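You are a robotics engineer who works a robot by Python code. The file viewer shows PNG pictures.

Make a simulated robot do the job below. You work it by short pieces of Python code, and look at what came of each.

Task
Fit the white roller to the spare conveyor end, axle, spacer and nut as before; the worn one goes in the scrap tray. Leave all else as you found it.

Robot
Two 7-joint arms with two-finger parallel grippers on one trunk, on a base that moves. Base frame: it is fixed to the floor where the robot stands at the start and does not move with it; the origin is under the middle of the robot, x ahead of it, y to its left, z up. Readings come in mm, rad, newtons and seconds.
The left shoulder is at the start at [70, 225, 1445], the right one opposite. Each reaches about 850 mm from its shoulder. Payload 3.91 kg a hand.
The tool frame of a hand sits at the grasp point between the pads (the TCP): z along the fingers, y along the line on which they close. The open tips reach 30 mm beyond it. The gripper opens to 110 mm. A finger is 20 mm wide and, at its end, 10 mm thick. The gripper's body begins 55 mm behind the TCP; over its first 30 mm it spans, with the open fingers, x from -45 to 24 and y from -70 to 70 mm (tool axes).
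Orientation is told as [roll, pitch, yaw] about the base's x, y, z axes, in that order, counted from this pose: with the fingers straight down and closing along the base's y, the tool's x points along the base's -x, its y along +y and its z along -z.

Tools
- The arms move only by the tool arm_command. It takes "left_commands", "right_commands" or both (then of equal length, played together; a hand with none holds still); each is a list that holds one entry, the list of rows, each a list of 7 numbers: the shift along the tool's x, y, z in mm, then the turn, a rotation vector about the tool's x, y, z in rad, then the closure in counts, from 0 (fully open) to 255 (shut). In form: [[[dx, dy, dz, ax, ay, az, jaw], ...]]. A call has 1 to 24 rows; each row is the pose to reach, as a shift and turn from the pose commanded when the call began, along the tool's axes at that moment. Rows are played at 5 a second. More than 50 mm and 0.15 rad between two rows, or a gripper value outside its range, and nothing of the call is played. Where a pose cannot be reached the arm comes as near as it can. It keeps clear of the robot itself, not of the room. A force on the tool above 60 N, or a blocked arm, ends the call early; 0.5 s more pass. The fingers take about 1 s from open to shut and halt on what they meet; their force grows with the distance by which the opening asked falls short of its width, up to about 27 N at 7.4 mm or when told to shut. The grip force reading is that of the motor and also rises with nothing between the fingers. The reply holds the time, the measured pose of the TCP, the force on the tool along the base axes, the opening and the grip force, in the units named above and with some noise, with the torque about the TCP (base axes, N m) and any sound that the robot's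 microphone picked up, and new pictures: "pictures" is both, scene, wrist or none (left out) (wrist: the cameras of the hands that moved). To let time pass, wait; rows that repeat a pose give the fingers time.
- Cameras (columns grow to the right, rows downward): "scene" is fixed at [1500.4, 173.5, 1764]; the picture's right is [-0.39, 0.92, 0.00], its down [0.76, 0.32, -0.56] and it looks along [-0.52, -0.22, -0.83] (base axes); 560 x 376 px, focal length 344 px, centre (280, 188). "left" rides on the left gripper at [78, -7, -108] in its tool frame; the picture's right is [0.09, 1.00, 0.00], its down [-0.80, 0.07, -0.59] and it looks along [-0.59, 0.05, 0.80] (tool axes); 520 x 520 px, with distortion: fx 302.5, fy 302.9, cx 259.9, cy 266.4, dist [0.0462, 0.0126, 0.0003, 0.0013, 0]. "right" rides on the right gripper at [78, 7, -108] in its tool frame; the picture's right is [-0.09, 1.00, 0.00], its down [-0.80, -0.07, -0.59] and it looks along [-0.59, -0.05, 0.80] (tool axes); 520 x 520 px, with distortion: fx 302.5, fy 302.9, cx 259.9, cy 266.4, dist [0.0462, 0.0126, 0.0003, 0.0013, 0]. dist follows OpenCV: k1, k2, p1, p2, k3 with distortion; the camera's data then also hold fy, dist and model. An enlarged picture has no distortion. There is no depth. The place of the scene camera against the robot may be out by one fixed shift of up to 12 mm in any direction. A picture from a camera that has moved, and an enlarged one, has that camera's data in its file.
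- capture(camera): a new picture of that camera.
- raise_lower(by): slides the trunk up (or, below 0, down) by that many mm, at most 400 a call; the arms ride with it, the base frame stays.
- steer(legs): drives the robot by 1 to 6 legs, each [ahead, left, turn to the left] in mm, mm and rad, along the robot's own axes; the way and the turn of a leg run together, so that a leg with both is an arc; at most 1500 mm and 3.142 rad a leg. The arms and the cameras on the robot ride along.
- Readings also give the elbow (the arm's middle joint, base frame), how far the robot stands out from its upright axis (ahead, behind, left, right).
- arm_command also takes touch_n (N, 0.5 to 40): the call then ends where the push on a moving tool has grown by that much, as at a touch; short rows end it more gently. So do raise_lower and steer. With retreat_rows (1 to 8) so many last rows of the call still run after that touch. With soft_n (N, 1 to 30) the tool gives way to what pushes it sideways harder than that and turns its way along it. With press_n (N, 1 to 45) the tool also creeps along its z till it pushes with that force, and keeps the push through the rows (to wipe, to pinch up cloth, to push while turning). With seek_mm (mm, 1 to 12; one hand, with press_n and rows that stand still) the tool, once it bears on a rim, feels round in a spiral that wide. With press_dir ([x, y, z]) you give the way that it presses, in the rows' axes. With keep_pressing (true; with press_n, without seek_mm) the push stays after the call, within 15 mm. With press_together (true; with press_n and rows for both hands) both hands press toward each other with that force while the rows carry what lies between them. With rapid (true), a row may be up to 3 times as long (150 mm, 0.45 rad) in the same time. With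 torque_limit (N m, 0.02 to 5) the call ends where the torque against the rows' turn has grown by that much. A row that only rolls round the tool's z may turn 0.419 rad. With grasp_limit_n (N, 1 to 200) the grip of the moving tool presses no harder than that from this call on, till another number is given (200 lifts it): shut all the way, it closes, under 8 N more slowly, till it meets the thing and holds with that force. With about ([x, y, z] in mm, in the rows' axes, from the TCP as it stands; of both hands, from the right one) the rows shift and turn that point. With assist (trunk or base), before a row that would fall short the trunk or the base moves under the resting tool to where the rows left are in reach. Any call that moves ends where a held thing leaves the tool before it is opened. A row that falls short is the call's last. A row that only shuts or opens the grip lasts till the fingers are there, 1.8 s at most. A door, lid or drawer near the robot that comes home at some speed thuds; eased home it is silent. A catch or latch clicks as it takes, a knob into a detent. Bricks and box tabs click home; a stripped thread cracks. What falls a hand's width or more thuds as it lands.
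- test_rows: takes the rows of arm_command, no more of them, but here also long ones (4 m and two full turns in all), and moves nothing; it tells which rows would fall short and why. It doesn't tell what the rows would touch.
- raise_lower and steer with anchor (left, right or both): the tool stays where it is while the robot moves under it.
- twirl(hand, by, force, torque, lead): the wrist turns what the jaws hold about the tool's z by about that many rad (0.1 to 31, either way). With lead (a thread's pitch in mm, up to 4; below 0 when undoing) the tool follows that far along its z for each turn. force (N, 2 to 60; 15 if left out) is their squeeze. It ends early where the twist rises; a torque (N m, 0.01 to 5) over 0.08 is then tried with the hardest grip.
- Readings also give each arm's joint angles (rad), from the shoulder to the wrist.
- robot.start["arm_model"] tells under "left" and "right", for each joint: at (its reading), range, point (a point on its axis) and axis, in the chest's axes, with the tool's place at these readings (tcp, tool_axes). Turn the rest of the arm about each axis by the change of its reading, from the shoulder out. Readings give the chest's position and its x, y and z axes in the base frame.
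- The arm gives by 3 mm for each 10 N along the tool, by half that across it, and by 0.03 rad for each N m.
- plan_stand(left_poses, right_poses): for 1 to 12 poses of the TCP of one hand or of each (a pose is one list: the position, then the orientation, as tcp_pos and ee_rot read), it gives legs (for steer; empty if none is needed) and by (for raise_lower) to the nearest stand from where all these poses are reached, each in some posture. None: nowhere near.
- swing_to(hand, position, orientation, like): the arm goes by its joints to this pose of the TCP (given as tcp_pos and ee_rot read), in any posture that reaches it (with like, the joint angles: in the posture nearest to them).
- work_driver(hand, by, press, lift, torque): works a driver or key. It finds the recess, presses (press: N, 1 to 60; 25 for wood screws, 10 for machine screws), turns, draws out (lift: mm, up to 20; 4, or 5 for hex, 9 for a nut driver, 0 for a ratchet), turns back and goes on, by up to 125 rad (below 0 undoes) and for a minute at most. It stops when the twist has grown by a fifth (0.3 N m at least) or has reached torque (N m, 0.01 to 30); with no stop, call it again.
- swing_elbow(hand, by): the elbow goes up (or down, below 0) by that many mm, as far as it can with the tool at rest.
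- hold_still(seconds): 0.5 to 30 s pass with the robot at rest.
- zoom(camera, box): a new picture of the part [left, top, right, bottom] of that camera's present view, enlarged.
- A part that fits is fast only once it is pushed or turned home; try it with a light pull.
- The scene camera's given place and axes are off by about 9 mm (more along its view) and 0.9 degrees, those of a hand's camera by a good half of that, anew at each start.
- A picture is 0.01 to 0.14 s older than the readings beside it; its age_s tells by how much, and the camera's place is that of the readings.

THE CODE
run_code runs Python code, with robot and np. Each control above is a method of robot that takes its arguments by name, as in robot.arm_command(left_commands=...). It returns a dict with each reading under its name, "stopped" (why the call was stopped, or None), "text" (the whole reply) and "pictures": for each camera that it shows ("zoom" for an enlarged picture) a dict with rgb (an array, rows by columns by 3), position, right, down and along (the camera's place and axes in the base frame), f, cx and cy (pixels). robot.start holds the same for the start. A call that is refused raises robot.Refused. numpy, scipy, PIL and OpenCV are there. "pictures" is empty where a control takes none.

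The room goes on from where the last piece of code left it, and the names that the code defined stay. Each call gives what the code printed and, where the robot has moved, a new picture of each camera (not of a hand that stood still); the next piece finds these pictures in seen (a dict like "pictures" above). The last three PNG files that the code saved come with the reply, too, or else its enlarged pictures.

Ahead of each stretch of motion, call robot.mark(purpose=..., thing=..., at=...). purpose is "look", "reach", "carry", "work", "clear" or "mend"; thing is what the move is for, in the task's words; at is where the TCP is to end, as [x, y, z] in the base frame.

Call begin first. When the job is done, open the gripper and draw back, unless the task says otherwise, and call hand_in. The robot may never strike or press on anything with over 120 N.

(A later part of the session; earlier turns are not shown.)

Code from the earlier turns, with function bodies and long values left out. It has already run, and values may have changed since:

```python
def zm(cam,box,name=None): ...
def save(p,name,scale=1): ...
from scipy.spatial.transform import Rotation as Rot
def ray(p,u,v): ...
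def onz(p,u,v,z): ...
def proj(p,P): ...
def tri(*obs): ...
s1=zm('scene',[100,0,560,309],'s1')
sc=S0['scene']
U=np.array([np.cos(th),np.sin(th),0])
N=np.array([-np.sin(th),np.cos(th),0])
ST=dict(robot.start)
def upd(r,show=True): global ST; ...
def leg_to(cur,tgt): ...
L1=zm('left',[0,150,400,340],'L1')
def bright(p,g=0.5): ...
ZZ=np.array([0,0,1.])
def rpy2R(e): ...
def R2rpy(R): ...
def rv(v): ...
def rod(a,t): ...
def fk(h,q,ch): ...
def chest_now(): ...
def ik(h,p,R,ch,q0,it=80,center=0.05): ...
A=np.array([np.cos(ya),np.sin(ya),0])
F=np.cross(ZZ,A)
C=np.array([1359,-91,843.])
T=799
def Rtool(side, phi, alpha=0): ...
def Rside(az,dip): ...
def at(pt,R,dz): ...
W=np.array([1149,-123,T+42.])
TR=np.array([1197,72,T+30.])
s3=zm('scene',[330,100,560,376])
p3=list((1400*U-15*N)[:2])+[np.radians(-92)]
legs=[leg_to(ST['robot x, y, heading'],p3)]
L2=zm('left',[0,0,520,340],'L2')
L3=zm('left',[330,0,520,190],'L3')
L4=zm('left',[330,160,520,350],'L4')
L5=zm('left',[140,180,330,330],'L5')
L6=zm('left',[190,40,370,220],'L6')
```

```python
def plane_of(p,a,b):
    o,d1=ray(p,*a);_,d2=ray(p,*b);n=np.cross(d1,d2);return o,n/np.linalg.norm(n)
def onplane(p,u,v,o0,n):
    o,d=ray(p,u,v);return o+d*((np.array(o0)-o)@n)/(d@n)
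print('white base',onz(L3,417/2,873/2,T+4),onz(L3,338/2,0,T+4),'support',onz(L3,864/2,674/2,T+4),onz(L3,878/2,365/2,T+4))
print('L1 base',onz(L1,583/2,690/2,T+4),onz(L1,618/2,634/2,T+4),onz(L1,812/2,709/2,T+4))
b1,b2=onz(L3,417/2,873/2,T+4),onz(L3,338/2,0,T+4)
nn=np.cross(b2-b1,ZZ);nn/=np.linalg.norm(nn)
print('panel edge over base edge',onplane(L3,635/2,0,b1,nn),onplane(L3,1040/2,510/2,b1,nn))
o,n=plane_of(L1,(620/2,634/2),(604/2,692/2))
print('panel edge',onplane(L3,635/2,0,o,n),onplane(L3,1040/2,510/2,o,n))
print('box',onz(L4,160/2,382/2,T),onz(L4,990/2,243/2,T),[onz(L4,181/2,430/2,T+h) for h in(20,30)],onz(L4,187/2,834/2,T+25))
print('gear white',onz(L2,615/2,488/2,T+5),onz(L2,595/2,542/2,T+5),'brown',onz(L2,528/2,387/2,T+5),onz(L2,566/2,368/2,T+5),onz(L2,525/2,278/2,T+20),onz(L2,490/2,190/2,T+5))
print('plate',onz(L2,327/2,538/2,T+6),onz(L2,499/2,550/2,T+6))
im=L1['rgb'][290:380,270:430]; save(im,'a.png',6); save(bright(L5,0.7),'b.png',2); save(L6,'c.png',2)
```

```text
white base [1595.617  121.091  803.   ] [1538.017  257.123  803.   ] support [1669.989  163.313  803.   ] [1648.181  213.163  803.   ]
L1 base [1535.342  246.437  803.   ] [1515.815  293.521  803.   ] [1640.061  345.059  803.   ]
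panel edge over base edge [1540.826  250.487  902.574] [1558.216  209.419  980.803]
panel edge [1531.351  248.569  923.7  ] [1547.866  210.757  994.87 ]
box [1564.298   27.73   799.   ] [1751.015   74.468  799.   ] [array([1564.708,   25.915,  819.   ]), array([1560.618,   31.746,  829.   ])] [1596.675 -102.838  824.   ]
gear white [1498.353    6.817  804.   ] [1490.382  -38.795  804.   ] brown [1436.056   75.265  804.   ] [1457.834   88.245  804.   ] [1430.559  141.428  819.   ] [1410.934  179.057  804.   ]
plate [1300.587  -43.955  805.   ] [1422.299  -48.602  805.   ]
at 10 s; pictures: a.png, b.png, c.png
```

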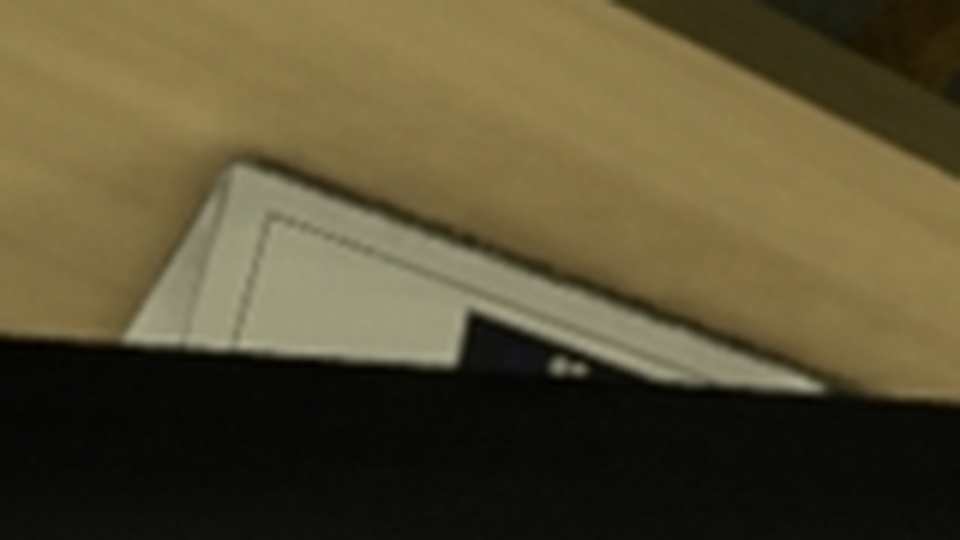

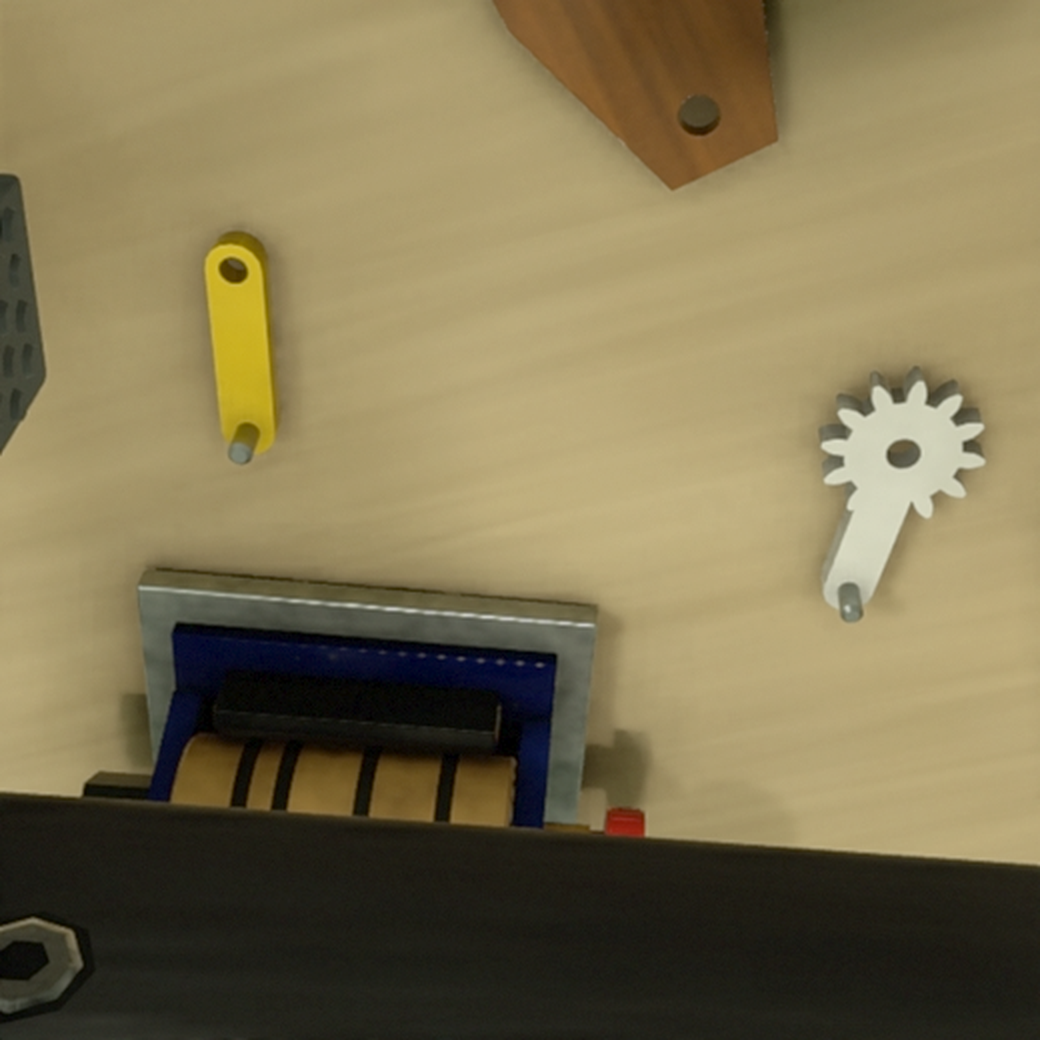

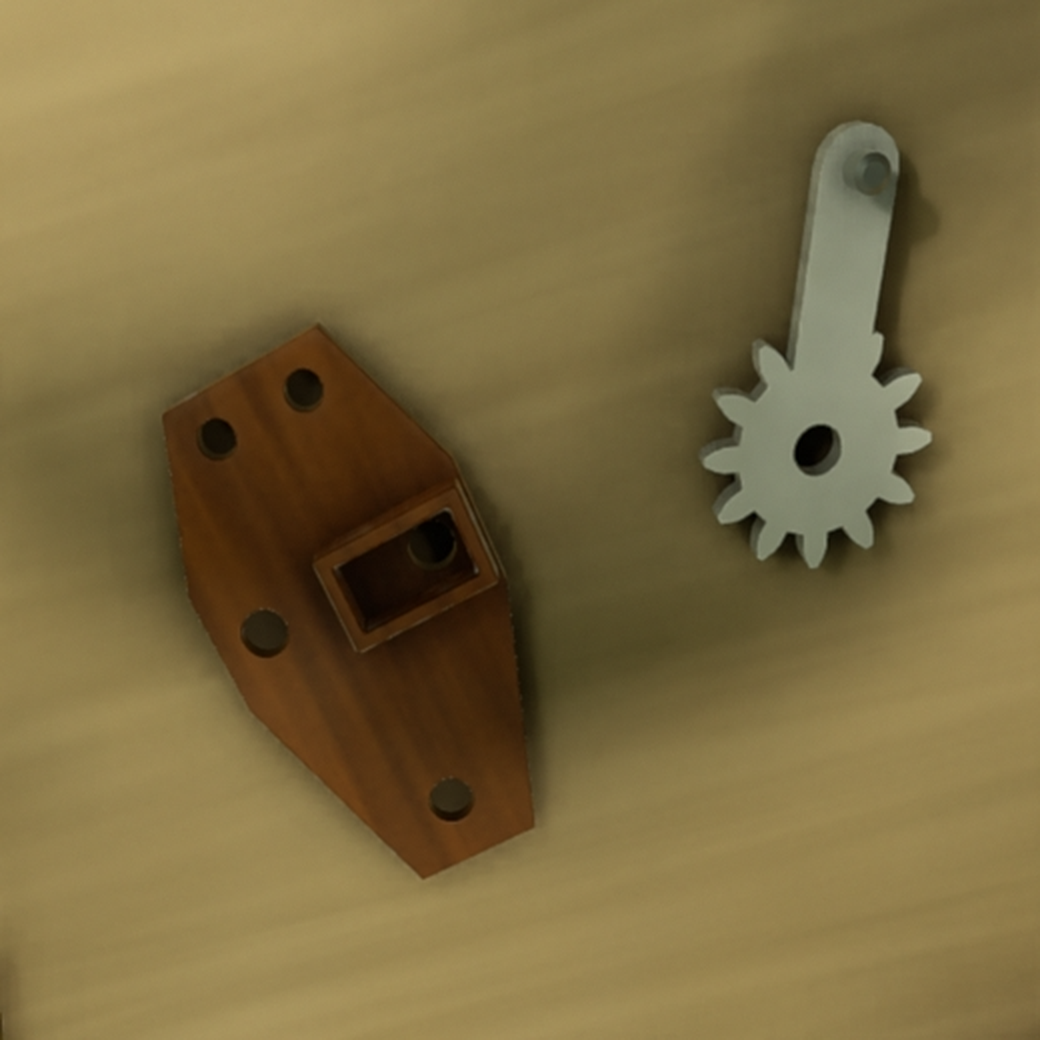

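```python
# obstacle point clouds
e0=np.array([1516,293.5,803]); eb=np.array([1595.6,121,803]); wd=np.array([124.2,51.5,0]);wd/=np.linalg.norm(wd)
PAN=np.array([e0+(eb-e0)*s+wd*w+ZZ*400*s*k for s in np.linspace(0,1,20) for w in np.linspace(0,240,9) for k in (0,.25,.5,.75,1)])
def clear_pan(P,x):
    pts=np.vstack([np.linspace(P[i],P[j],10) for i,j in((1,3),(3,4),(4,5))]+[np.linspace(P[5],x,6)])
    return np.min(np.linalg.norm(pts[:,None]-PAN[None],axis=2))-50
poses=[('left','pre',C+71*A+ZZ*120,Rtool(1,0))]+[('left','nut%d'%f,*at(C+71*A,Rtool(1,f),17)) for f in(30,60,30,0,-25)]+[('left','roll',*at(C,Rtool(1,0,30),15)),('left','tray',*at(TR,rv(ZZ*np.radians(20))@Rtool(1,0,30),15)),('left','white-110',*at(W,Rside(-110,30),15)),
 ('right','head',*at(C-61*A,Rtool(-1,32),20)),('right','out',*at(C-195*A,Rtool(-1,32),20)),('right','park',*at(C-420*A+100*F+100*ZZ,Rtool(-1,32),20))]
legp=1013*U-191*N
for (x,y,hd,zc) in [(1322,439,-92,1300),(1200,435,-92,1320),(1140,435,-92,1320),(1120,440,-92,1320),(1120,440,-85,1320),(1150,420,-100,1320)]:
    b=np.array([x,y,0.]); ch=(b+ZZ*zc,rv(ZZ*np.radians(hd))); print('stand',b,hd,zc,'leg dist',np.linalg.norm(b-legp),'n',b@N)
    q={h:ST[h+'_joint angles'] for h in('left','right')}
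    for h,nm,p,R in poses:
        qq,e1,e2,P=ik(h,p,R,ch,q[h],center=0.02); q[h]=qq
        print(' ',h,nm,qq.round(2),round(e1,1),round(e2,3),'elbow',P[3].round(),'clear',round(clear_pan(P,p)))
```

```text
stand [1322.  439.    0.] -92 1300 leg dist 418.5546570328914 n -15.318445504261089
  left pre [ 0.39 -0.05 -0.25  1.57  0.13 -1.97 -1.45] 0.0 0.0 elbow [1521.  232. 1032.] clear 1
  left nut30 [ 0.06  0.24 -0.46  1.71  0.   -1.2  -1.07] 0.0 0.0 elbow [1606.  326. 1009.] clear -33
  left nut60 [ 0.08  0.5  -0.93  1.68  0.65 -0.61 -1.06] 0.0 0.0 elbow [1674.  327. 1031.] clear -33
  left nut30 [ 0.12  0.34 -0.51  1.71 -0.21 -1.19 -0.78] 0.0 0.0 elbow [1633.  309. 1018.] clear -38
  left nut0 [ 0.32 -0.09 -0.11  1.36 -0.37 -1.71 -1.08] 0.0 0.0 elbow [1513.  252. 1024.] clear 5
  left nut-25 [ 0.66 -0.15 -0.01  0.82 -0.18 -1.93 -1.27] 0.0 0.0 elbow [1493.  169. 1079.] clear 28
  left roll [ 0.4  -0.38  0.51  1.24 -0.8  -1.63 -1.09] 19.5 0.032 elbow [1438.  242. 1048.] clear 59
  left tray [ 0.08  0.08 -0.67  1.65 -0.8  -1.05  0.29] 0.0 0.0 elbow [1555.  324. 1003.] clear 22
  left white-110 [ 0.84 -0.01 -1.79  1.07  0.34 -0.82 -1.81] 0.0 0.0 elbow [1516.  144. 1098.] clear 10
  right head [ 0.31  0.19 -0.91  1.55  0.27 -1.25 -0.9 ] 0.0 0.0 elbow [1052.  279. 1021.] clear 258
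  right out [ 0.07  0.35 -0.49  1.75 -0.12 -1.16 -0.86] 0.0 0.0 elbow [ 999.  346. 1018.] clear 376
  right park [ 0.25 -0.38  1.06  2.2  -0.85 -1.55 -1.86] 80.8 0.188 elbow [1188.  298. 1027.] clear 321
stand [1200.  435.    0.] -92 1320 leg dist 337.7575291573558 n 20.61879503711478
  left pre [ 0.31  0.01  0.05  1.63 -0.01 -1.94 -1.62] 0.0 0.0 elbow [1424.  249. 1041.] clear 89
  left nut30 [-0.08  0.26 -0.05  1.72 -0.39 -1.06 -1.04] 0.0 0.0 elbow [1498.  359. 1029.] clear 27
  left nut60 [-0.23  0.55 -0.43  1.71  0.28 -0.38 -1.04] 0.0 0.0 elbow [1574.  395. 1063.] clear 12
  left nut30 [ 0.    0.5  -0.23  1.7  -0.56 -0.98 -0.63] 0.0 0.0 elbow [1563.  335. 1055.] clear -9
  left nut0 [ 0.3  -0.    0.21  1.35 -0.7  -1.67 -1.08] 0.0 0.0 elbow [1422.  252. 1040.] clear 79
  left nut-25 [ 0.63  0.01  0.18  0.82 -0.47 -1.92 -1.23] 0.0 0.0 elbow [1424.  167. 1090.] clear 97
  left roll [ 0.47 -0.32  0.8   1.23 -0.8  -1.74 -1.36] 0.0 0.0 elbow [1338.  220. 1069.] clear 129
  left tray [-0.08  0.29 -0.42  1.79 -1.02 -0.89  0.3 ] 0.0 0.0 elbow [1500.  362. 1030.] clear 72
  left white-110 [ 0.77  0.35 -1.74  1.35  0.46 -0.71 -1.97] 0.0 0.0 elbow [1500.  160. 1110.] clear 26
  right head [ 0.53 -0.06 -1.18  1.19  0.16 -1.24 -0.54] 0.0 0.0 elbow [1004.  218. 1067.] clear 258
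  right out [ 0.36  0.29 -0.98  1.56  0.01 -1.21 -0.57] 0.0 0.0 elbow [ 898.  265. 1052.] clear 376
  right park [-0.35  0.22  0.19  2.26 -0.95 -1.23 -0.58] 0.0 0.0 elbow [ 906.  459. 1039.] clear 571
stand [1140.  435.    0.] -92 1320 leg dist 309.96678636991584 n 40.15288430454419
  left pre [ 0.33  0.04  0.21  1.6  -0.09 -1.94 -1.7 ] 0.0 0.0 elbow [1374.  245. 1043.] clear 129
  left nut30 [-0.08  0.25  0.15  1.68 -0.58 -1.02 -1.05] 0.0 0.0 elbow [1441.  360. 1030.] clear 53
  left nut60 [-0.32  0.46 -0.12  1.69  0.03 -0.3  -1.11] 0.0 0.0 elbow [1497.  423. 1058.] clear 40
  left nut30 [-0.05  0.51 -0.05  1.66 -0.67 -0.9  -0.69] 0.0 0.0 elbow [1507.  347. 1057.] clear 21
  left nut0 [ 0.32  0.05  0.33  1.32 -0.75 -1.67 -1.16] 0.0 0.0 elbow [1379.  246. 1043.] clear 110
  left nut-25 [ 0.66  0.11  0.26  0.75 -0.6  -1.9  -1.22] 0.0 0.0 elbow [1394.  160. 1098.] clear 127
  left roll [ 0.52 -0.24  0.91  1.19 -0.76 -1.79 -1.49] 0.0 0.0 elbow [1302.  205. 1071.] clear 143
  left tray [-0.1   0.44 -0.35  1.84 -1.1  -0.75  0.36] 0.0 0.0 elbow [1485.  365. 1046.] clear 86
  left white-110 [ 0.72  0.52 -1.69  1.45  0.46 -0.63 -2.01] 0.0 0.0 elbow [1488.  179. 1116.] clear 40
  right head [ 0.64 -0.23 -1.25  0.95 -0.02 -1.21 -0.28] 0.0 0.0 elbow [ 995.  196. 1094.] clear 258
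  right out [ 0.52  0.19 -1.15  1.43 -0.15 -1.24 -0.27] 0.0 0.0 elbow [ 868.  221. 1067.] clear 376
  right park [-0.26  0.48 -0.17  2.27 -0.76 -1.29 -0.36] 0.0 0.0 elbow [ 780.  430. 1057.] clear 571
stand [1120.  440.    0.] -92 1320 leg dist 307.5095073498928 n 51.39184027168389
  left pre [ 0.36  0.05  0.26  1.57 -0.14 -1.93 -1.71] 0.0 0.0 elbow [1358.  242. 1047.] clear 140
  left nut30 [-0.05  0.25  0.2   1.64 -0.63 -1.   -1.06] 0.0 0.0 elbow [1421.  358. 1030.] clear 62
  left nut60 [-0.32  0.43 -0.03  1.66 -0.06 -0.27 -1.13] 0.0 0.0 elbow [1468.  428. 1054.] clear 47
  left nut30 [-0.04  0.5   0.01  1.63 -0.71 -0.88 -0.72] 0.0 0.0 elbow [1486.  350. 1056.] clear 31
  left nut0 [ 0.35  0.08  0.37  1.27 -0.78 -1.65 -1.16] 0.0 0.0 elbow [1369.  243. 1047.] clear 118
  left nut-25 [ 0.76  0.18  0.28  0.57 -0.81 -1.85 -1.05] 0.0 0.0 elbow [1393.  146. 1121.] clear 131
  left roll [ 0.55 -0.18  0.94  1.13 -0.81 -1.8  -1.47] 0.0 0.0 elbow [1298.  200. 1074.] clear 143
  left tray [-0.16 -0.38  0.58  1.89 -1.09 -1.52 -0.87] 125.0 0.295 elbow [1243.  398. 1039.] clear 110
  left white-110 [ 0.7   0.57 -1.64  1.47  0.44 -0.59 -2.03] 0.0 0.0 elbow [1481.  191. 1118.] clear 49
  right head [ 0.69 -0.32 -1.27  0.82 -0.1  -1.17 -0.19] 0.0 0.0 elbow [ 999.  195. 1110.] clear 258
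  right out [ 0.59  0.14 -1.19  1.36 -0.24 -1.23 -0.15] 0.0 0.0 elbow [ 864.  210. 1075.] clear 376
  right park [-0.18  0.51 -0.28  2.24 -0.74 -1.33 -0.29] 0.0 0.0 elbow [ 753.  414. 1056.] clear 571
stand [1120.  440.    0.] -85 1320 leg dist 307.5095073498928 n 51.39184027168389
  left pre [ 0.44  0.    0.13  1.45 -0.18 -1.9  -1.65] 0.0 0.0 elbow [1366.  247. 1058.] clear 134
  left nut30 [ 0.07  0.26  0.02  1.55 -0.59 -1.01 -1.07] 0.0 0.0 elbow [1430.  359. 1032.] clear 59
  left nut60 [-0.16  0.46 -0.23  1.59 -0.05 -0.29 -1.11] 0.0 0.0 elbow [1478.  428. 1050.] clear 44
  left nut30 [ 0.13  0.47 -0.18  1.54 -0.69 -0.89 -0.74] 0.0 0.0 elbow [1488.  350. 1056.] clear 30
  left nut0 [ 0.48  0.08  0.19  1.1  -0.88 -1.59 -1.02] 0.0 0.0 elbow [1391.  242. 1064.] clear 102
  left nut-25 [ 0.91  0.09  0.04  0.36 -0.51 -1.72 -1.28] 0.0 0.0 elbow [1400.  148. 1154.] clear 129
  left roll [ 0.62 -0.14  0.79  0.9  -1.01 -1.71 -1.22] 0.0 0.0 elbow [1339.  206. 1086.] clear 125
  left tray [ 0.04  0.41 -0.44  1.75 -1.16 -0.72  0.35] 0.0 0.0 elbow [1465.  375. 1043.] clear 97
  left white-110 [ 0.76  0.43 -1.69  1.38  0.37 -0.55 -2.  ] 0.0 0.0 elbow [1473.  211. 1115.] clear 61
  right head [ 0.63 -0.17 -1.19  0.99  0.04 -1.24 -0.3 ] 0.0 0.0 elbow [ 986.  182. 1089.] clear 258
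  right out [ 0.48  0.25 -1.09  1.48 -0.06 -1.28 -0.31] 0.0 0.0 elbow [ 858.  206. 1063.] clear 376
  right park [-0.38  0.55 -0.13  2.33 -0.58 -1.3  -0.38] 0.0 0.0 elbow [ 742.  418. 1074.] clear 571
stand [1150.  420.    0.] -100 1320 leg dist 300.38429841886455 n 22.714424125982845
  left pre [ 0.18  0.05  0.35  1.78 -0.03 -1.98 -1.76] 0.0 0.0 elbow [1370.  239. 1030.] clear 132
  left nut30 [-0.27  0.24  0.32  1.81 -0.62 -0.99 -0.98] 0.0 0.0 elbow [1447.  358. 1036.] clear 49
  left nut60 [-0.54  0.36  0.08  1.79  0.03 -0.26 -1.15] 0.0 0.0 elbow [1489.  420. 1069.] clear 44
  left nut30 [-0.29  0.48  0.18  1.81 -0.65 -0.9  -0.69] 0.0 0.0 elbow [1509.  347. 1061.] clear 20
  left nut0 [ 0.17  0.    0.51  1.54 -0.62 -1.71 -1.32] 0.0 0.0 elbow [1359.  247. 1028.] clear 125
  left nut-25 [ 0.41  0.14  0.31  1.13 -0.21 -1.99 -1.56] 1.1 0.006 elbow [1384.  174. 1056.] clear 131
  left roll [ 0.41 -0.29  0.95  1.45 -0.36 -1.84 -1.87] 0.0 0.0 elbow [1269.  203. 1057.] clear 166
  left tray [-0.3  -0.38  0.58  2.02 -1.02 -1.44 -0.88] 129.3 0.349 elbow [1272.  399. 1045.] clear 114
  left white-110 [ 0.63  0.65 -1.66  1.57  0.61 -0.69 -2.08] 0.0 0.0 elbow [1497.  141. 1117.] clear 33
  right head [ 0.64 -0.34 -1.34  0.89 -0.06 -1.17 -0.27] 0.0 0.0 elbow [1003.  207. 1101.] clear 258
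  right out [ 0.57  0.1  -1.24  1.38 -0.2  -1.21 -0.25] 0.0 0.0 elbow [ 876.  231. 1071.] clear 376
  right park [-0.16  0.44 -0.28  2.22 -0.79 -1.3  -0.41] 0.0 0.0 elbow [ 801.  438. 1047.] clear 571
at 10 s; pictures: none, as the robot has not moved
```

```python
p4=[1128,442,np.radians(-88)]
legs=[leg_to(ST['robot x, y, heading'],p4)];print(legs)
robot.mark(purpose='reach',thing='spare conveyor end',at=[1250,160,955])
r=upd(robot.steer(legs=legs),False); print(r['robot x, y, heading'],r['stopped'])
r=upd(robot.raise_lower(by=-100))
```

```text
[[-2.582262767375784, -194.7505612776367, 0.07411025824499018]]
[1130.5, 441.2, -1.534] None
t: 14.0
left_tcp_pos: [1254.2, 160.9, 954.1]
left_ee_rot: [0.0, 0.001, -1.534]
left_ft_force: [0.1, 0.7, 0.4]
left_torque: [0.0, 0.0, -0.01]
left_grip_width: 110.0
left_grasp_force: 0.1
left_joint angles: [-0.419, 0.162, -0.403, 2.297, -0.087, -1.85, 0.517]
left_elbow: [1395.6, 486.4, 1066.3]
right_tcp_pos: [868.7, -87.0, 900.9]
right_ee_rot: [0.0, 0.001, -1.534]
right_ft_force: [0.2, -0.4, -0.8]
right_torque: [-0.01, -0.01, -0.03]
right_grip_width: 109.8
right_grasp_force: 0.1
right_joint angles: [0.29, 0.094, -0.089, 1.414, 0.749, -1.742, -0.684]
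right_elbow: [882.0, 260.4, 1063.8]
trunk travel left (down, up): [-840.0, 100.0]
robot x, y, heading: [1130.5, 441.2, -1.534]
stands out: [571.0, 265.0, 332.0, 350.0]
chest position: [1128.9, 439.0, 1344.7]
chest axes: [[0.0364, -0.9993, -0.0025], [0.9993, 0.0364, 0.0004], [-0.0003, -0.0025, 1.0]]
at 14 s; pictures: scene, right, left
```

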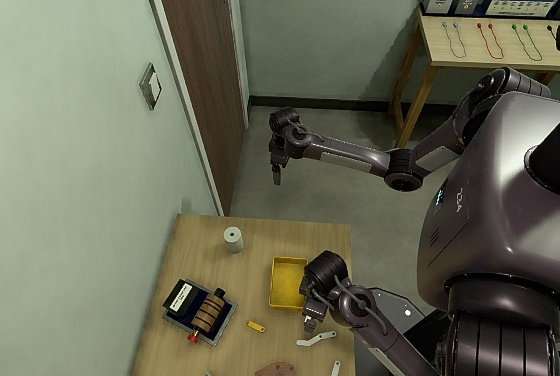

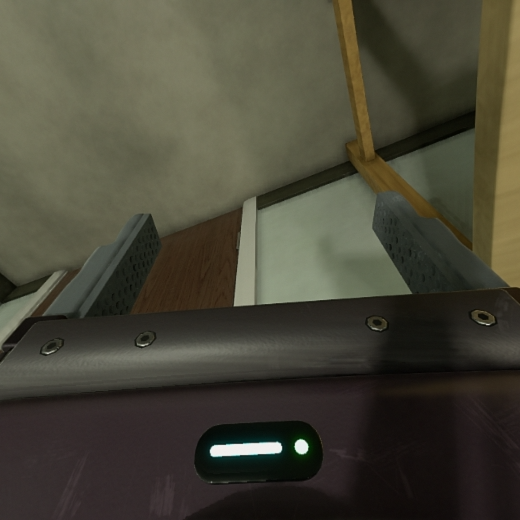

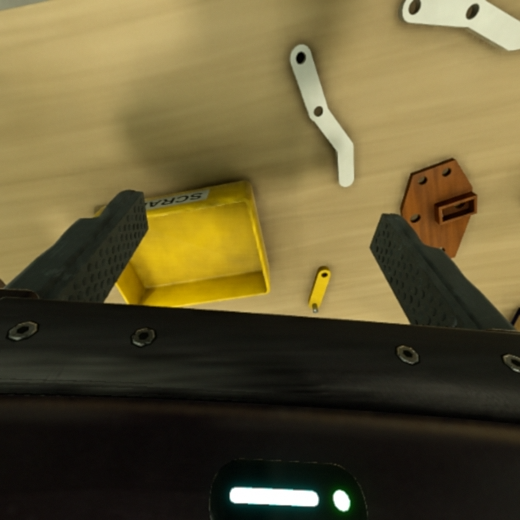

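```python
from scipy.spatial.transform import Slerp
from scipy.interpolate import PchipInterpolator
S3=dict(seen); ST3=dict(ST)
L7=zm('left',[270,0,520,330],'L7'); L8=zm('left',[60,140,300,330],'L8')
def meas(h): return np.array(ST[h+'_tcp_pos'],float),rpy2R(ST[h+'_ee_rot'])
CMD={h:meas(h) for h in('left','right')}; JAW={'left':0,'right':0}
def w2c(w): return float(np.clip(255*(1-w/110),0,255))
def path(h,wps,step=40,astep=0.13,n=None,smooth=True):
    # wps: list of (p,R,jaw counts or None); gives world rows
    P=[CMD[h][0]]+[np.array(w[0],float) for w in wps]; Rs=[CMD[h][1]]+[w[1] for w in wps]; J=[JAW[h]]
    for w in wps: J.append(J[-1] if len(w)<3 or w[2] is None else w[2])
    s=[0]
    for i in range(1,len(P)):
        s.append(s[-1]+max(np.linalg.norm(P[i]-P[i-1])/step,Rot.from_matrix(Rs[i]@Rs[i-1].T).magnitude()/astep,1e-3))
    s=np.array(s); n=n or max(1,int(np.ceil(s[-1])))
    t=np.minimum(np.linspace(0,s[-1],n+1)[1:],s[-1])
    pp=PchipInterpolator(s,np.array(P))(t) if smooth else np.array([np.interp(t,s,np.array(P)[:,k]) for k in range(3)]).T
    RR=Slerp(s,Rot.from_matrix(np.array(Rs)))(t).as_matrix(); jj=np.interp(t,s,J)
    return [(pp[i],RR[i],float(jj[i])) for i in range(n)]
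def torows(h,ws):
    p0,Rr=CMD[h]
    return [[[*map(float,Rr.T@(p-p0)),*map(float,Rot.from_matrix(Rr.T@R).as_rotvec()),int(round(j))] for p,R,j in ws]]
def fr(p): d=np.array(p)-C; return np.array([d@A,d@F,d[2]])
def fv(v): v=np.array(v); return np.array([v@A,v@F,v[2]])
def brief(r,hs=('left','right')):
    for h in hs:
        p,R=meas(h)
        print(f"{h[0]} t={r['t']} tcp(frame)",fr(p).round(1),'err',fv(p-CMD[h][0]).round(1),fv(Rot.from_matrix(R@CMD[h][1].T).as_rotvec()).round(3),'F',fv(r[h+'_ft_force']).round(1),'M',fv(r[h+'_torque']).round(2),'w',r[h+'_grip_width'],'g',r[h+'_grasp_force'])
    ex={k:v for k,v in r.items() if k not in robot.start}
    if r['stopped'] or ex: print('   !!',r['stopped'],ex)
def pad(L,Rr):
    if L and Rr:
        n=max(len(L),len(Rr)); L=L+[L[-1]]*(n-len(L)); Rr=Rr+[Rr[-1]]*(n-len(Rr))
    return L,Rr
def play(left=None,right=None,quiet=False,show=None,**kw):
    left,right=pad(left,right); a={}
    if left:a['left_commands']=torows('left',left)
    if right:a['right_commands']=torows('right',right)
    r=upd(robot.arm_command(**a,**kw),False)
    for h,w in(('left',left),('right',right)):
        if w:
            if r['stopped']: CMD[h]=meas(h)
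            else: CMD[h]=(np.array(w[-1][0]),w[-1][1])
            JAW[h]=w[-1][2]
    if not quiet: brief(r,show or [h for h,w in(('left',left),('right',right)) if w])
    return r
def test(left=None,right=None):
    left,right=pad(left,right); a={}
    if left:a['left_commands']=torows('left',left)
    if right:a['right_commands']=torows('right',right)
    r=robot.test_rows(**a); print(r['text']); return r
def maxstep(h,ws):
    ws=[(*CMD[h],0)]+ws
    return max(np.linalg.norm(b[0]-a[0]) for a,b in zip(ws,ws[1:])),max(Rot.from_matrix(b[1]@a[1].T).magnitude() for a,b in zip(ws,ws[1:]))
Lp=path('left',[(*at(C+75*A,Rtool(1,40),90),w2c(50))],n=16)
Rp=path('right',[(np.array([1080,-30,950.]),rv(ZZ*np.radians(-42))@Rtool(-1,16),w2c(80)),(*at(C-66*A,Rtool(-1,32),95),w2c(50))],n=16)
print(maxstep('left',Lp),maxstep('right',Rp))
test(Lp,Rp)
test(Lp[3::4]+[(*at(C+71*A,Rtool(1,f),17),100) for f in(55,40,20,0,-10,-20,-30)],Rp[3::4]+[(*at(C-61*A,Rtool(-1,32),20),100)])
```

```text
(np.float64(16.985982317626206), 0.10991281563203785) (np.float64(29.55303328565608), 0.09929844962419478)
left hand would fall short: row 2, 3, 4, 5, 6, 7, 8, 9, 10, 11, 12, 13, 14, 15, 16 (row 2: the arm would meet the robot's body; short by 16.0 mm and 0.105 rad; another posture of the arm reaches the last pose; with assist the robot looks for a place from which the rows are in reach)
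right hand would fall short: row 2, 3, 4, 5, 6, 7, 8, 9, 10 (row 2: the arm would meet the robot's body; short by 29.0 mm and 0.105 rad; another posture of the arm reaches the last pose; with assist the robot looks for a place from which the rows are in reach)
left hand would fall short: row 1, 2, 3, 4 (row 1: the arm would meet the robot's body; short by 37.0 mm and 0.227 rad; the last pose is in reach with the trunk moved by -50.0 mm; with assist the robot looks for a place from which the rows are in reach)
right hand would fall short: row 1, 2, 3 (row 1: the arm would meet the robot's body; short by 77.0 mm and 0.279 rad; another posture of the arm reaches the last pose; with assist the robot looks for a place from which the rows are in reach)
at 14 s; pictures: scene, 031_zoom.png, 032_zoom.png
```

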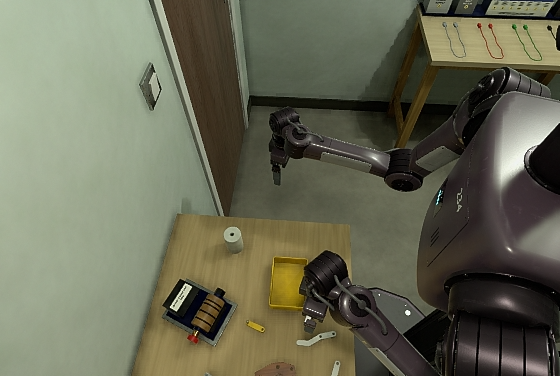

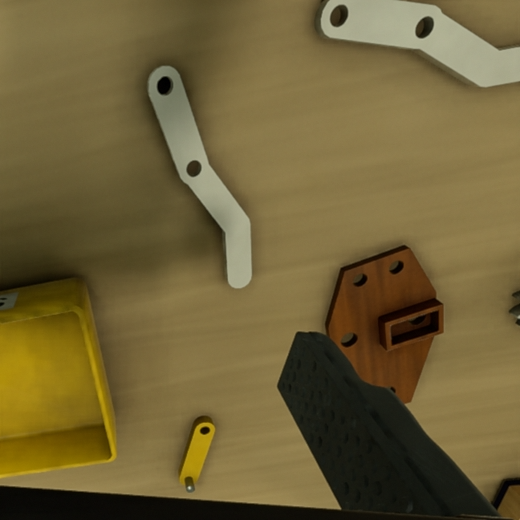

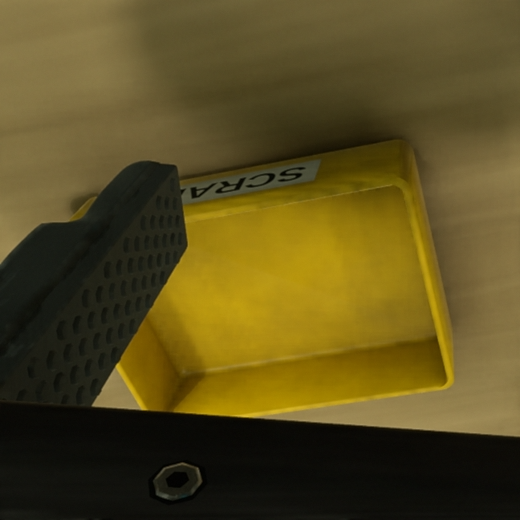

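```python
test(Lp); test(None,Rp)
def lin(h,pe,side,phi,n,tiltpow=1,yawdelay=0,via=None,jaw=None):
    p0,Rs=CMD[h]; Re=Rtool(side,0); d=Rot.from_matrix(Re@Rs.T).as_rotvec(); out=[]
    for t in np.linspace(0,1,n+1)[1:]:
        ty=np.clip((t-yawdelay)/(1-yawdelay),0,1); tt=1-(1-t)**tiltpow
        p=p0+(pe-p0)*t if via is None else (1-t)**2*p0+2*t*(1-t)*np.array(via)+t*t*pe
        out.append((p,rv(-A*np.radians(phi)*tt)@rv(d*ty)@Rs,JAW[h]+(jaw-JAW[h])*t))
    return out
pl=at(C+75*A,Rtool(1,40),90)[0]; pr=at(C-66*A,Rtool(-1,32),95)[0]
for tp,yd in((2,0),(2,0.15),(3,0.3)):
    print('--',tp,yd)
    test(lin('left',pl,1,40,18,tp,yd,jaw=w2c(50))); test(None,lin('right',pr,-1,32,18,tp,yd,via=[1020,-20,975],jaw=w2c(50)))
```

```text
left hand would fall short: row 2, 3, 4, 5, 6, 7, 8, 9, 10, 11, 12, 13, 14, 15, 16 (row 2: the arm would meet the robot's body; short by 16.0 mm and 0.105 rad; another posture of the arm reaches the last pose; with assist the robot looks for a place from which the rows are in reach)
right hand would fall short: row 2, 3, 4, 5, 6, 7, 8, 9, 10 (row 2: the arm would meet the robot's body; short by 29.0 mm and 0.105 rad; another posture of the arm reaches the last pose; with assist the robot looks for a place from which the rows are in reach)
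-- 2 0
every row is in reach
every row is in reach
-- 2 0.15
every row is in reach
every row is in reach
-- 3 0.3
every row is in reach
every row is in reach
at 14 s; pictures: scene
```

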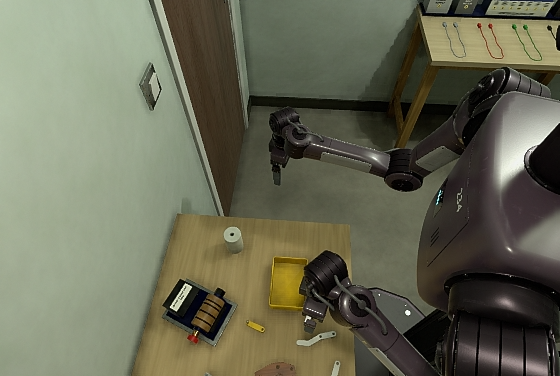

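```python
Lp=lin('left',pl,1,40,17,2,0.15,jaw=w2c(50)); Rp=lin('right',pr,-1,32,17,2,0.15,via=[1040,-20,985],jaw=w2c(50))
print(maxstep('left',Lp),maxstep('right',Rp)); print([w[0].round() for w in Rp[6:15]])
robot.mark(purpose='reach',thing='nut and axle head',at=[float(x) for x in pl])
r=play(Lp[:11],Rp[:11])
def armclear():
    x,Rc,P,Ax=fk('left',ST['left_joint angles'],chest_now()); print('L q',ST['left_joint angles'],'elbow',ST['left_elbow'],'panel clear',round(clear_pan(P,x)),'R q',ST['right_joint angles'],'chest',ST['chest position'])
armclear()
```

```text
(np.float64(15.986806887177652), 0.13148135193356503) (np.float64(30.534352786708677), 0.11570777616162885)
[array([1024.,  -46.,  945.]), array([1048.,  -43.,  948.]), array([1074.,  -40.,  949.]), array([1099.,  -38.,  949.]), array([1125.,  -36.,  949.]), array([1152.,  -35.,  947.]), array([1180.,  -34.,  944.]), array([1208.,  -34.,  941.]), array([1236.,  -35.,  936.])]
l t=17.3 tcp(frame) [  7.7 124.7  82.3] err [-0.2  0.  -1.5] [ 0.001  0.004 -0.   ] F [ 0.5 -0.3 -0.3] M [ 0.   -0.01  0.  ] w 70.9 g 0.1
r t=17.3 tcp(frame) [-235.2   45.7  107.6] err [0.4 0.4 1.8] [ 0.002 -0.    -0.001] F [ 0.3 -0.3  0.4] M [ 0.   -0.01  0.  ] w 70.9 g 0.1
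   !! None {"left joints allow a turn about the tool's z of": [3.665, -1.571], "right joints allow a turn about the tool's z of": [1.92, -5.585]}
L q [-0.435, 0.531, -0.101, 2.147, -0.375, -0.976, -0.113] elbow [1506.9, 478.7, 1098.6] panel clear 99 R q [0.297, 0.232, -0.991, 1.772, 0.675, -1.485, -0.546] chest [1130.0, 438.9, 1345.2]
at 17 s; pictures: scene, right, left
```

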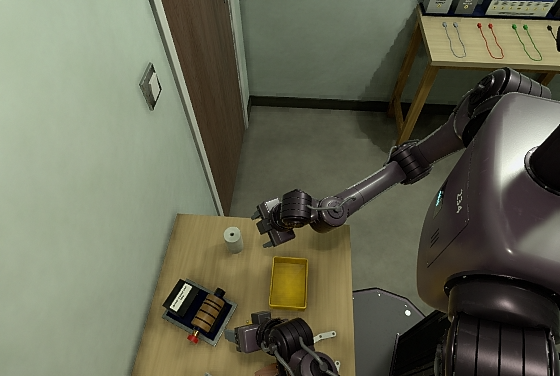

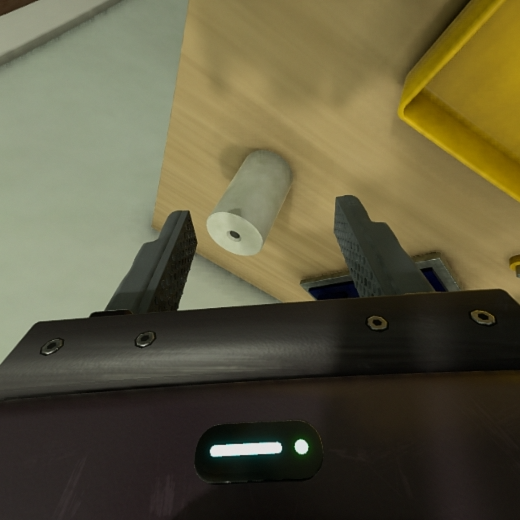

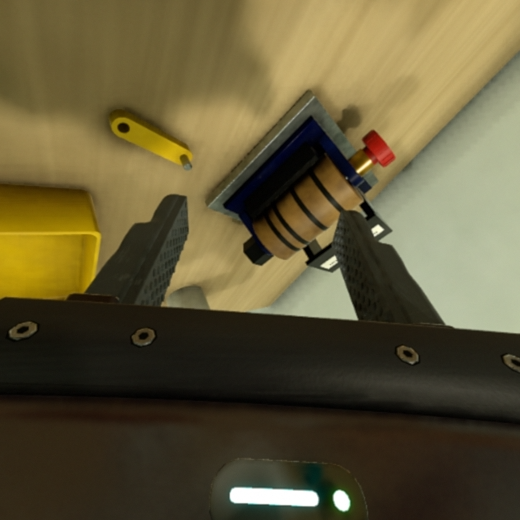

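```python
S4=dict(seen); ST4=dict(ST)
L9=zm('left',[195,80,405,290],'L9'); L10=zm('left',[90,80,250,240],'L10'); L11=zm('left',[320,115,410,205],'L11')
R5=zm('right',[185,135,315,265],'R5'); R6=zm('right',[290,150,520,330],'R6')
r=play(Lp[11:],Rp[11:]); armclear()
save(bright(L9,0.6),'a.png',2);save(bright(L11,0.8),'b.png',2);save(R5,'c.png',2)
```

```text
l t=19.2 tcp(frame) [74.4 60.1 69.4] err [-0.6  2.2  0.5] [ 0.    -0.003  0.001] F [-0.3  0.1  0.4] M [-0.02 -0.03  0.04] w 49.8 g 0.1
r t=19.2 tcp(frame) [-64.7  51.8  82.1] err [1.3 1.5 1.5] [ 0.002  0.002 -0.   ] F [ 0.7  0.8 -0.2] M [-0.    0.03 -0.01] w 49.9 g 0.1
   !! None {"left joints allow a turn about the tool's z of": [2.967, -2.443], "right joints allow a turn about the tool's z of": [0.0, -4.538]}
L q [-0.208, 0.805, -0.223, 1.904, -0.393, -0.716, -0.562] elbow [1567.7, 413.4, 1134.2] panel clear 26 R q [0.536, -0.148, -1.264, 1.241, 0.471, -1.396, -0.7] chest [1131.2, 439.8, 1346.0]
at 19 s; pictures: scene, right, left, a.png, b.png, c.png
```

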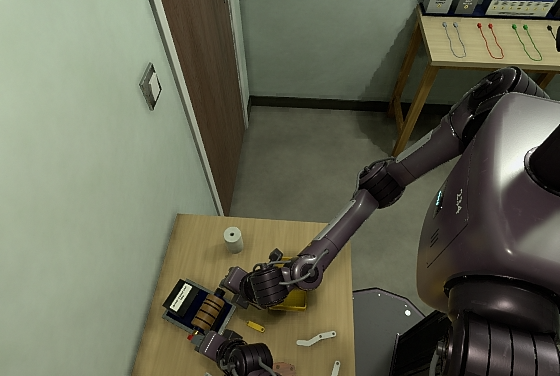

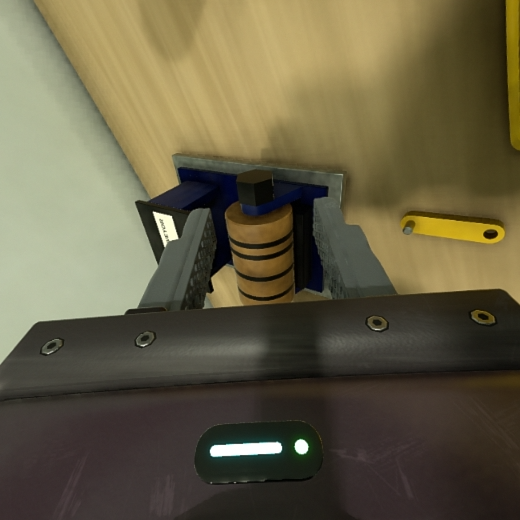

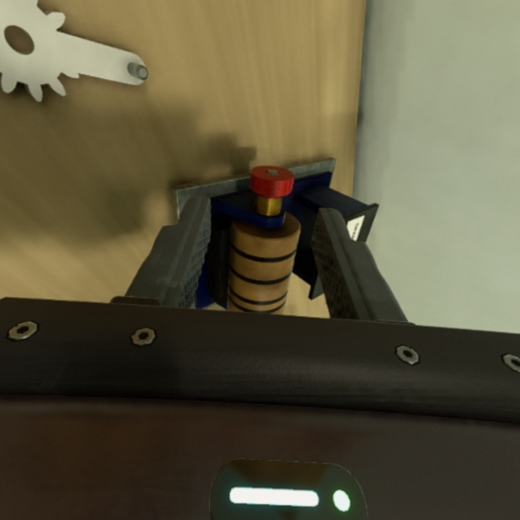

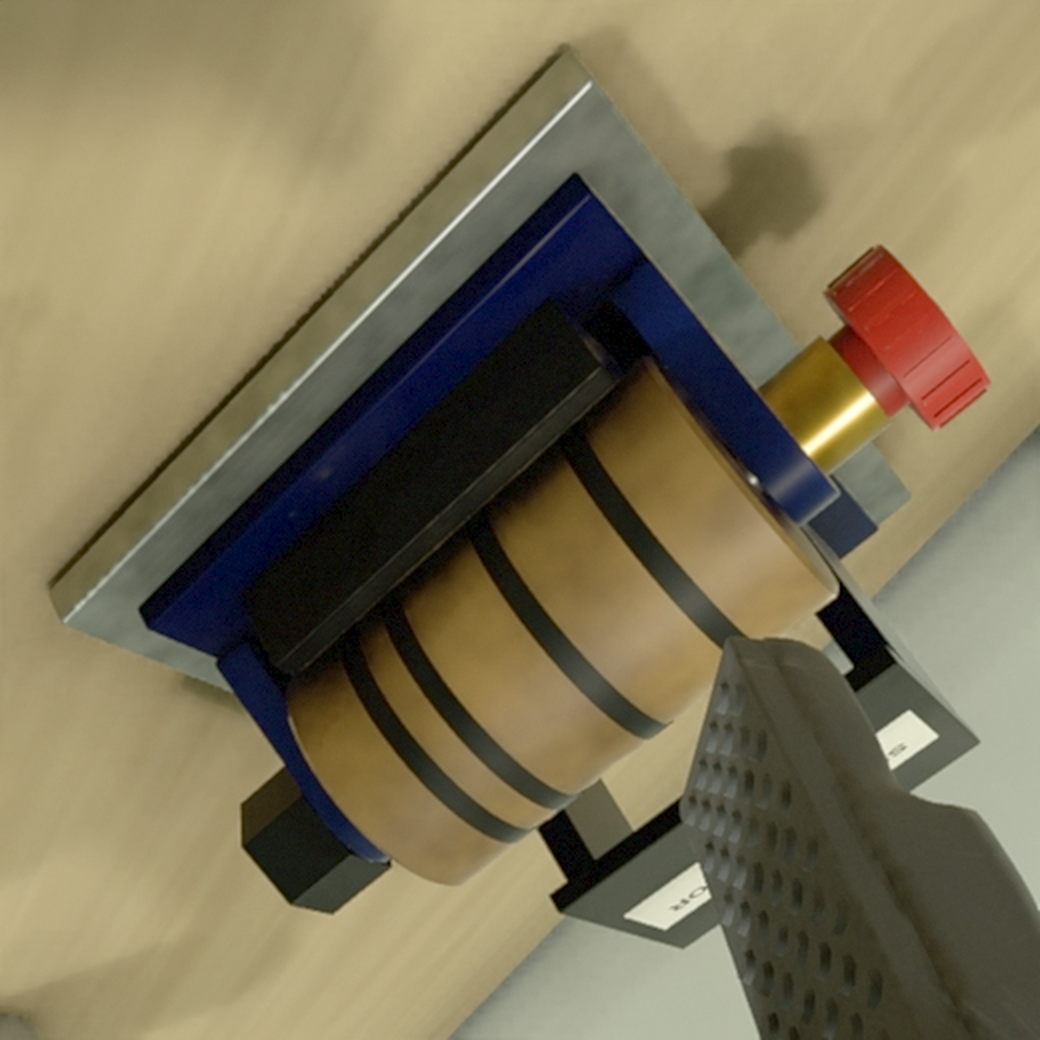

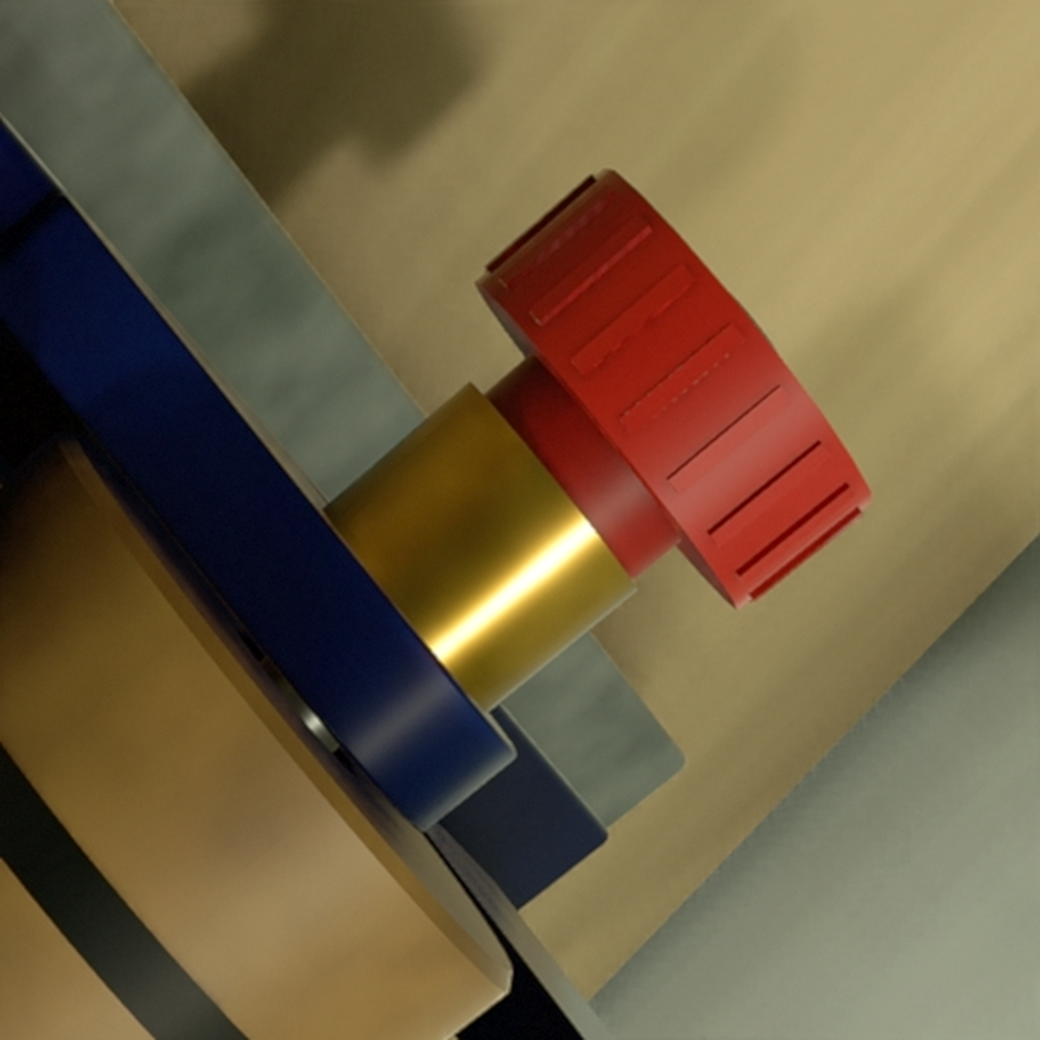

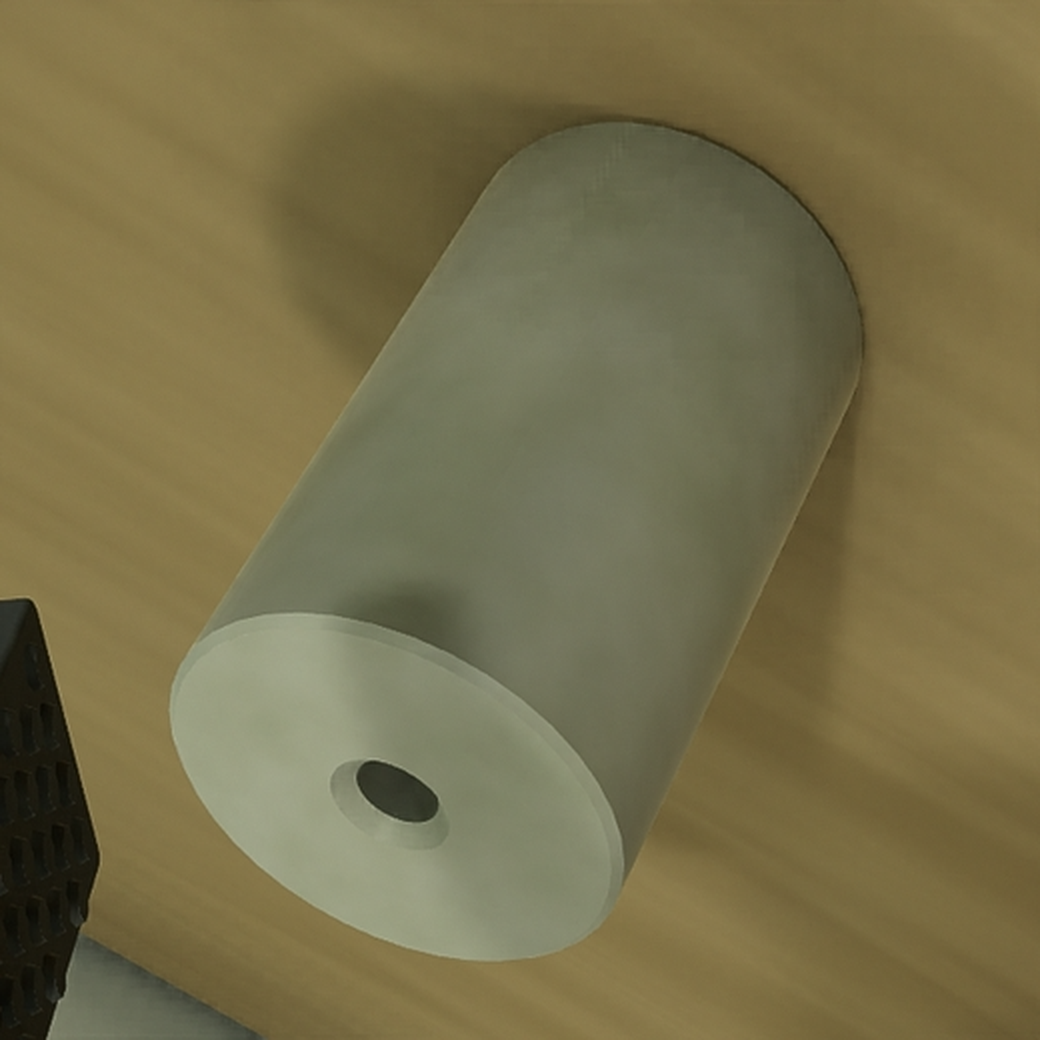

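```python
S5=dict(seen); ST5=dict(ST)
L12=zm('left',[160,115,390,345],'L12'); L13=zm('left',[228,150,318,240],'L13'); L14=zm('left',[0,0,200,200],'L14')
R7=zm('right',[150,120,370,340],'R7'); R8=zm('right',[212,155,302,245],'R8'); R9=zm('right',[330,120,520,310],'R9')
save(bright(L12,0.6),'a.png',2);save(bright(L13,0.7),'b.png',2);save(bright(L14,0.8),'c.png',2)
```

```text
at 19 s; pictures: a.png, b.png, c.png
```

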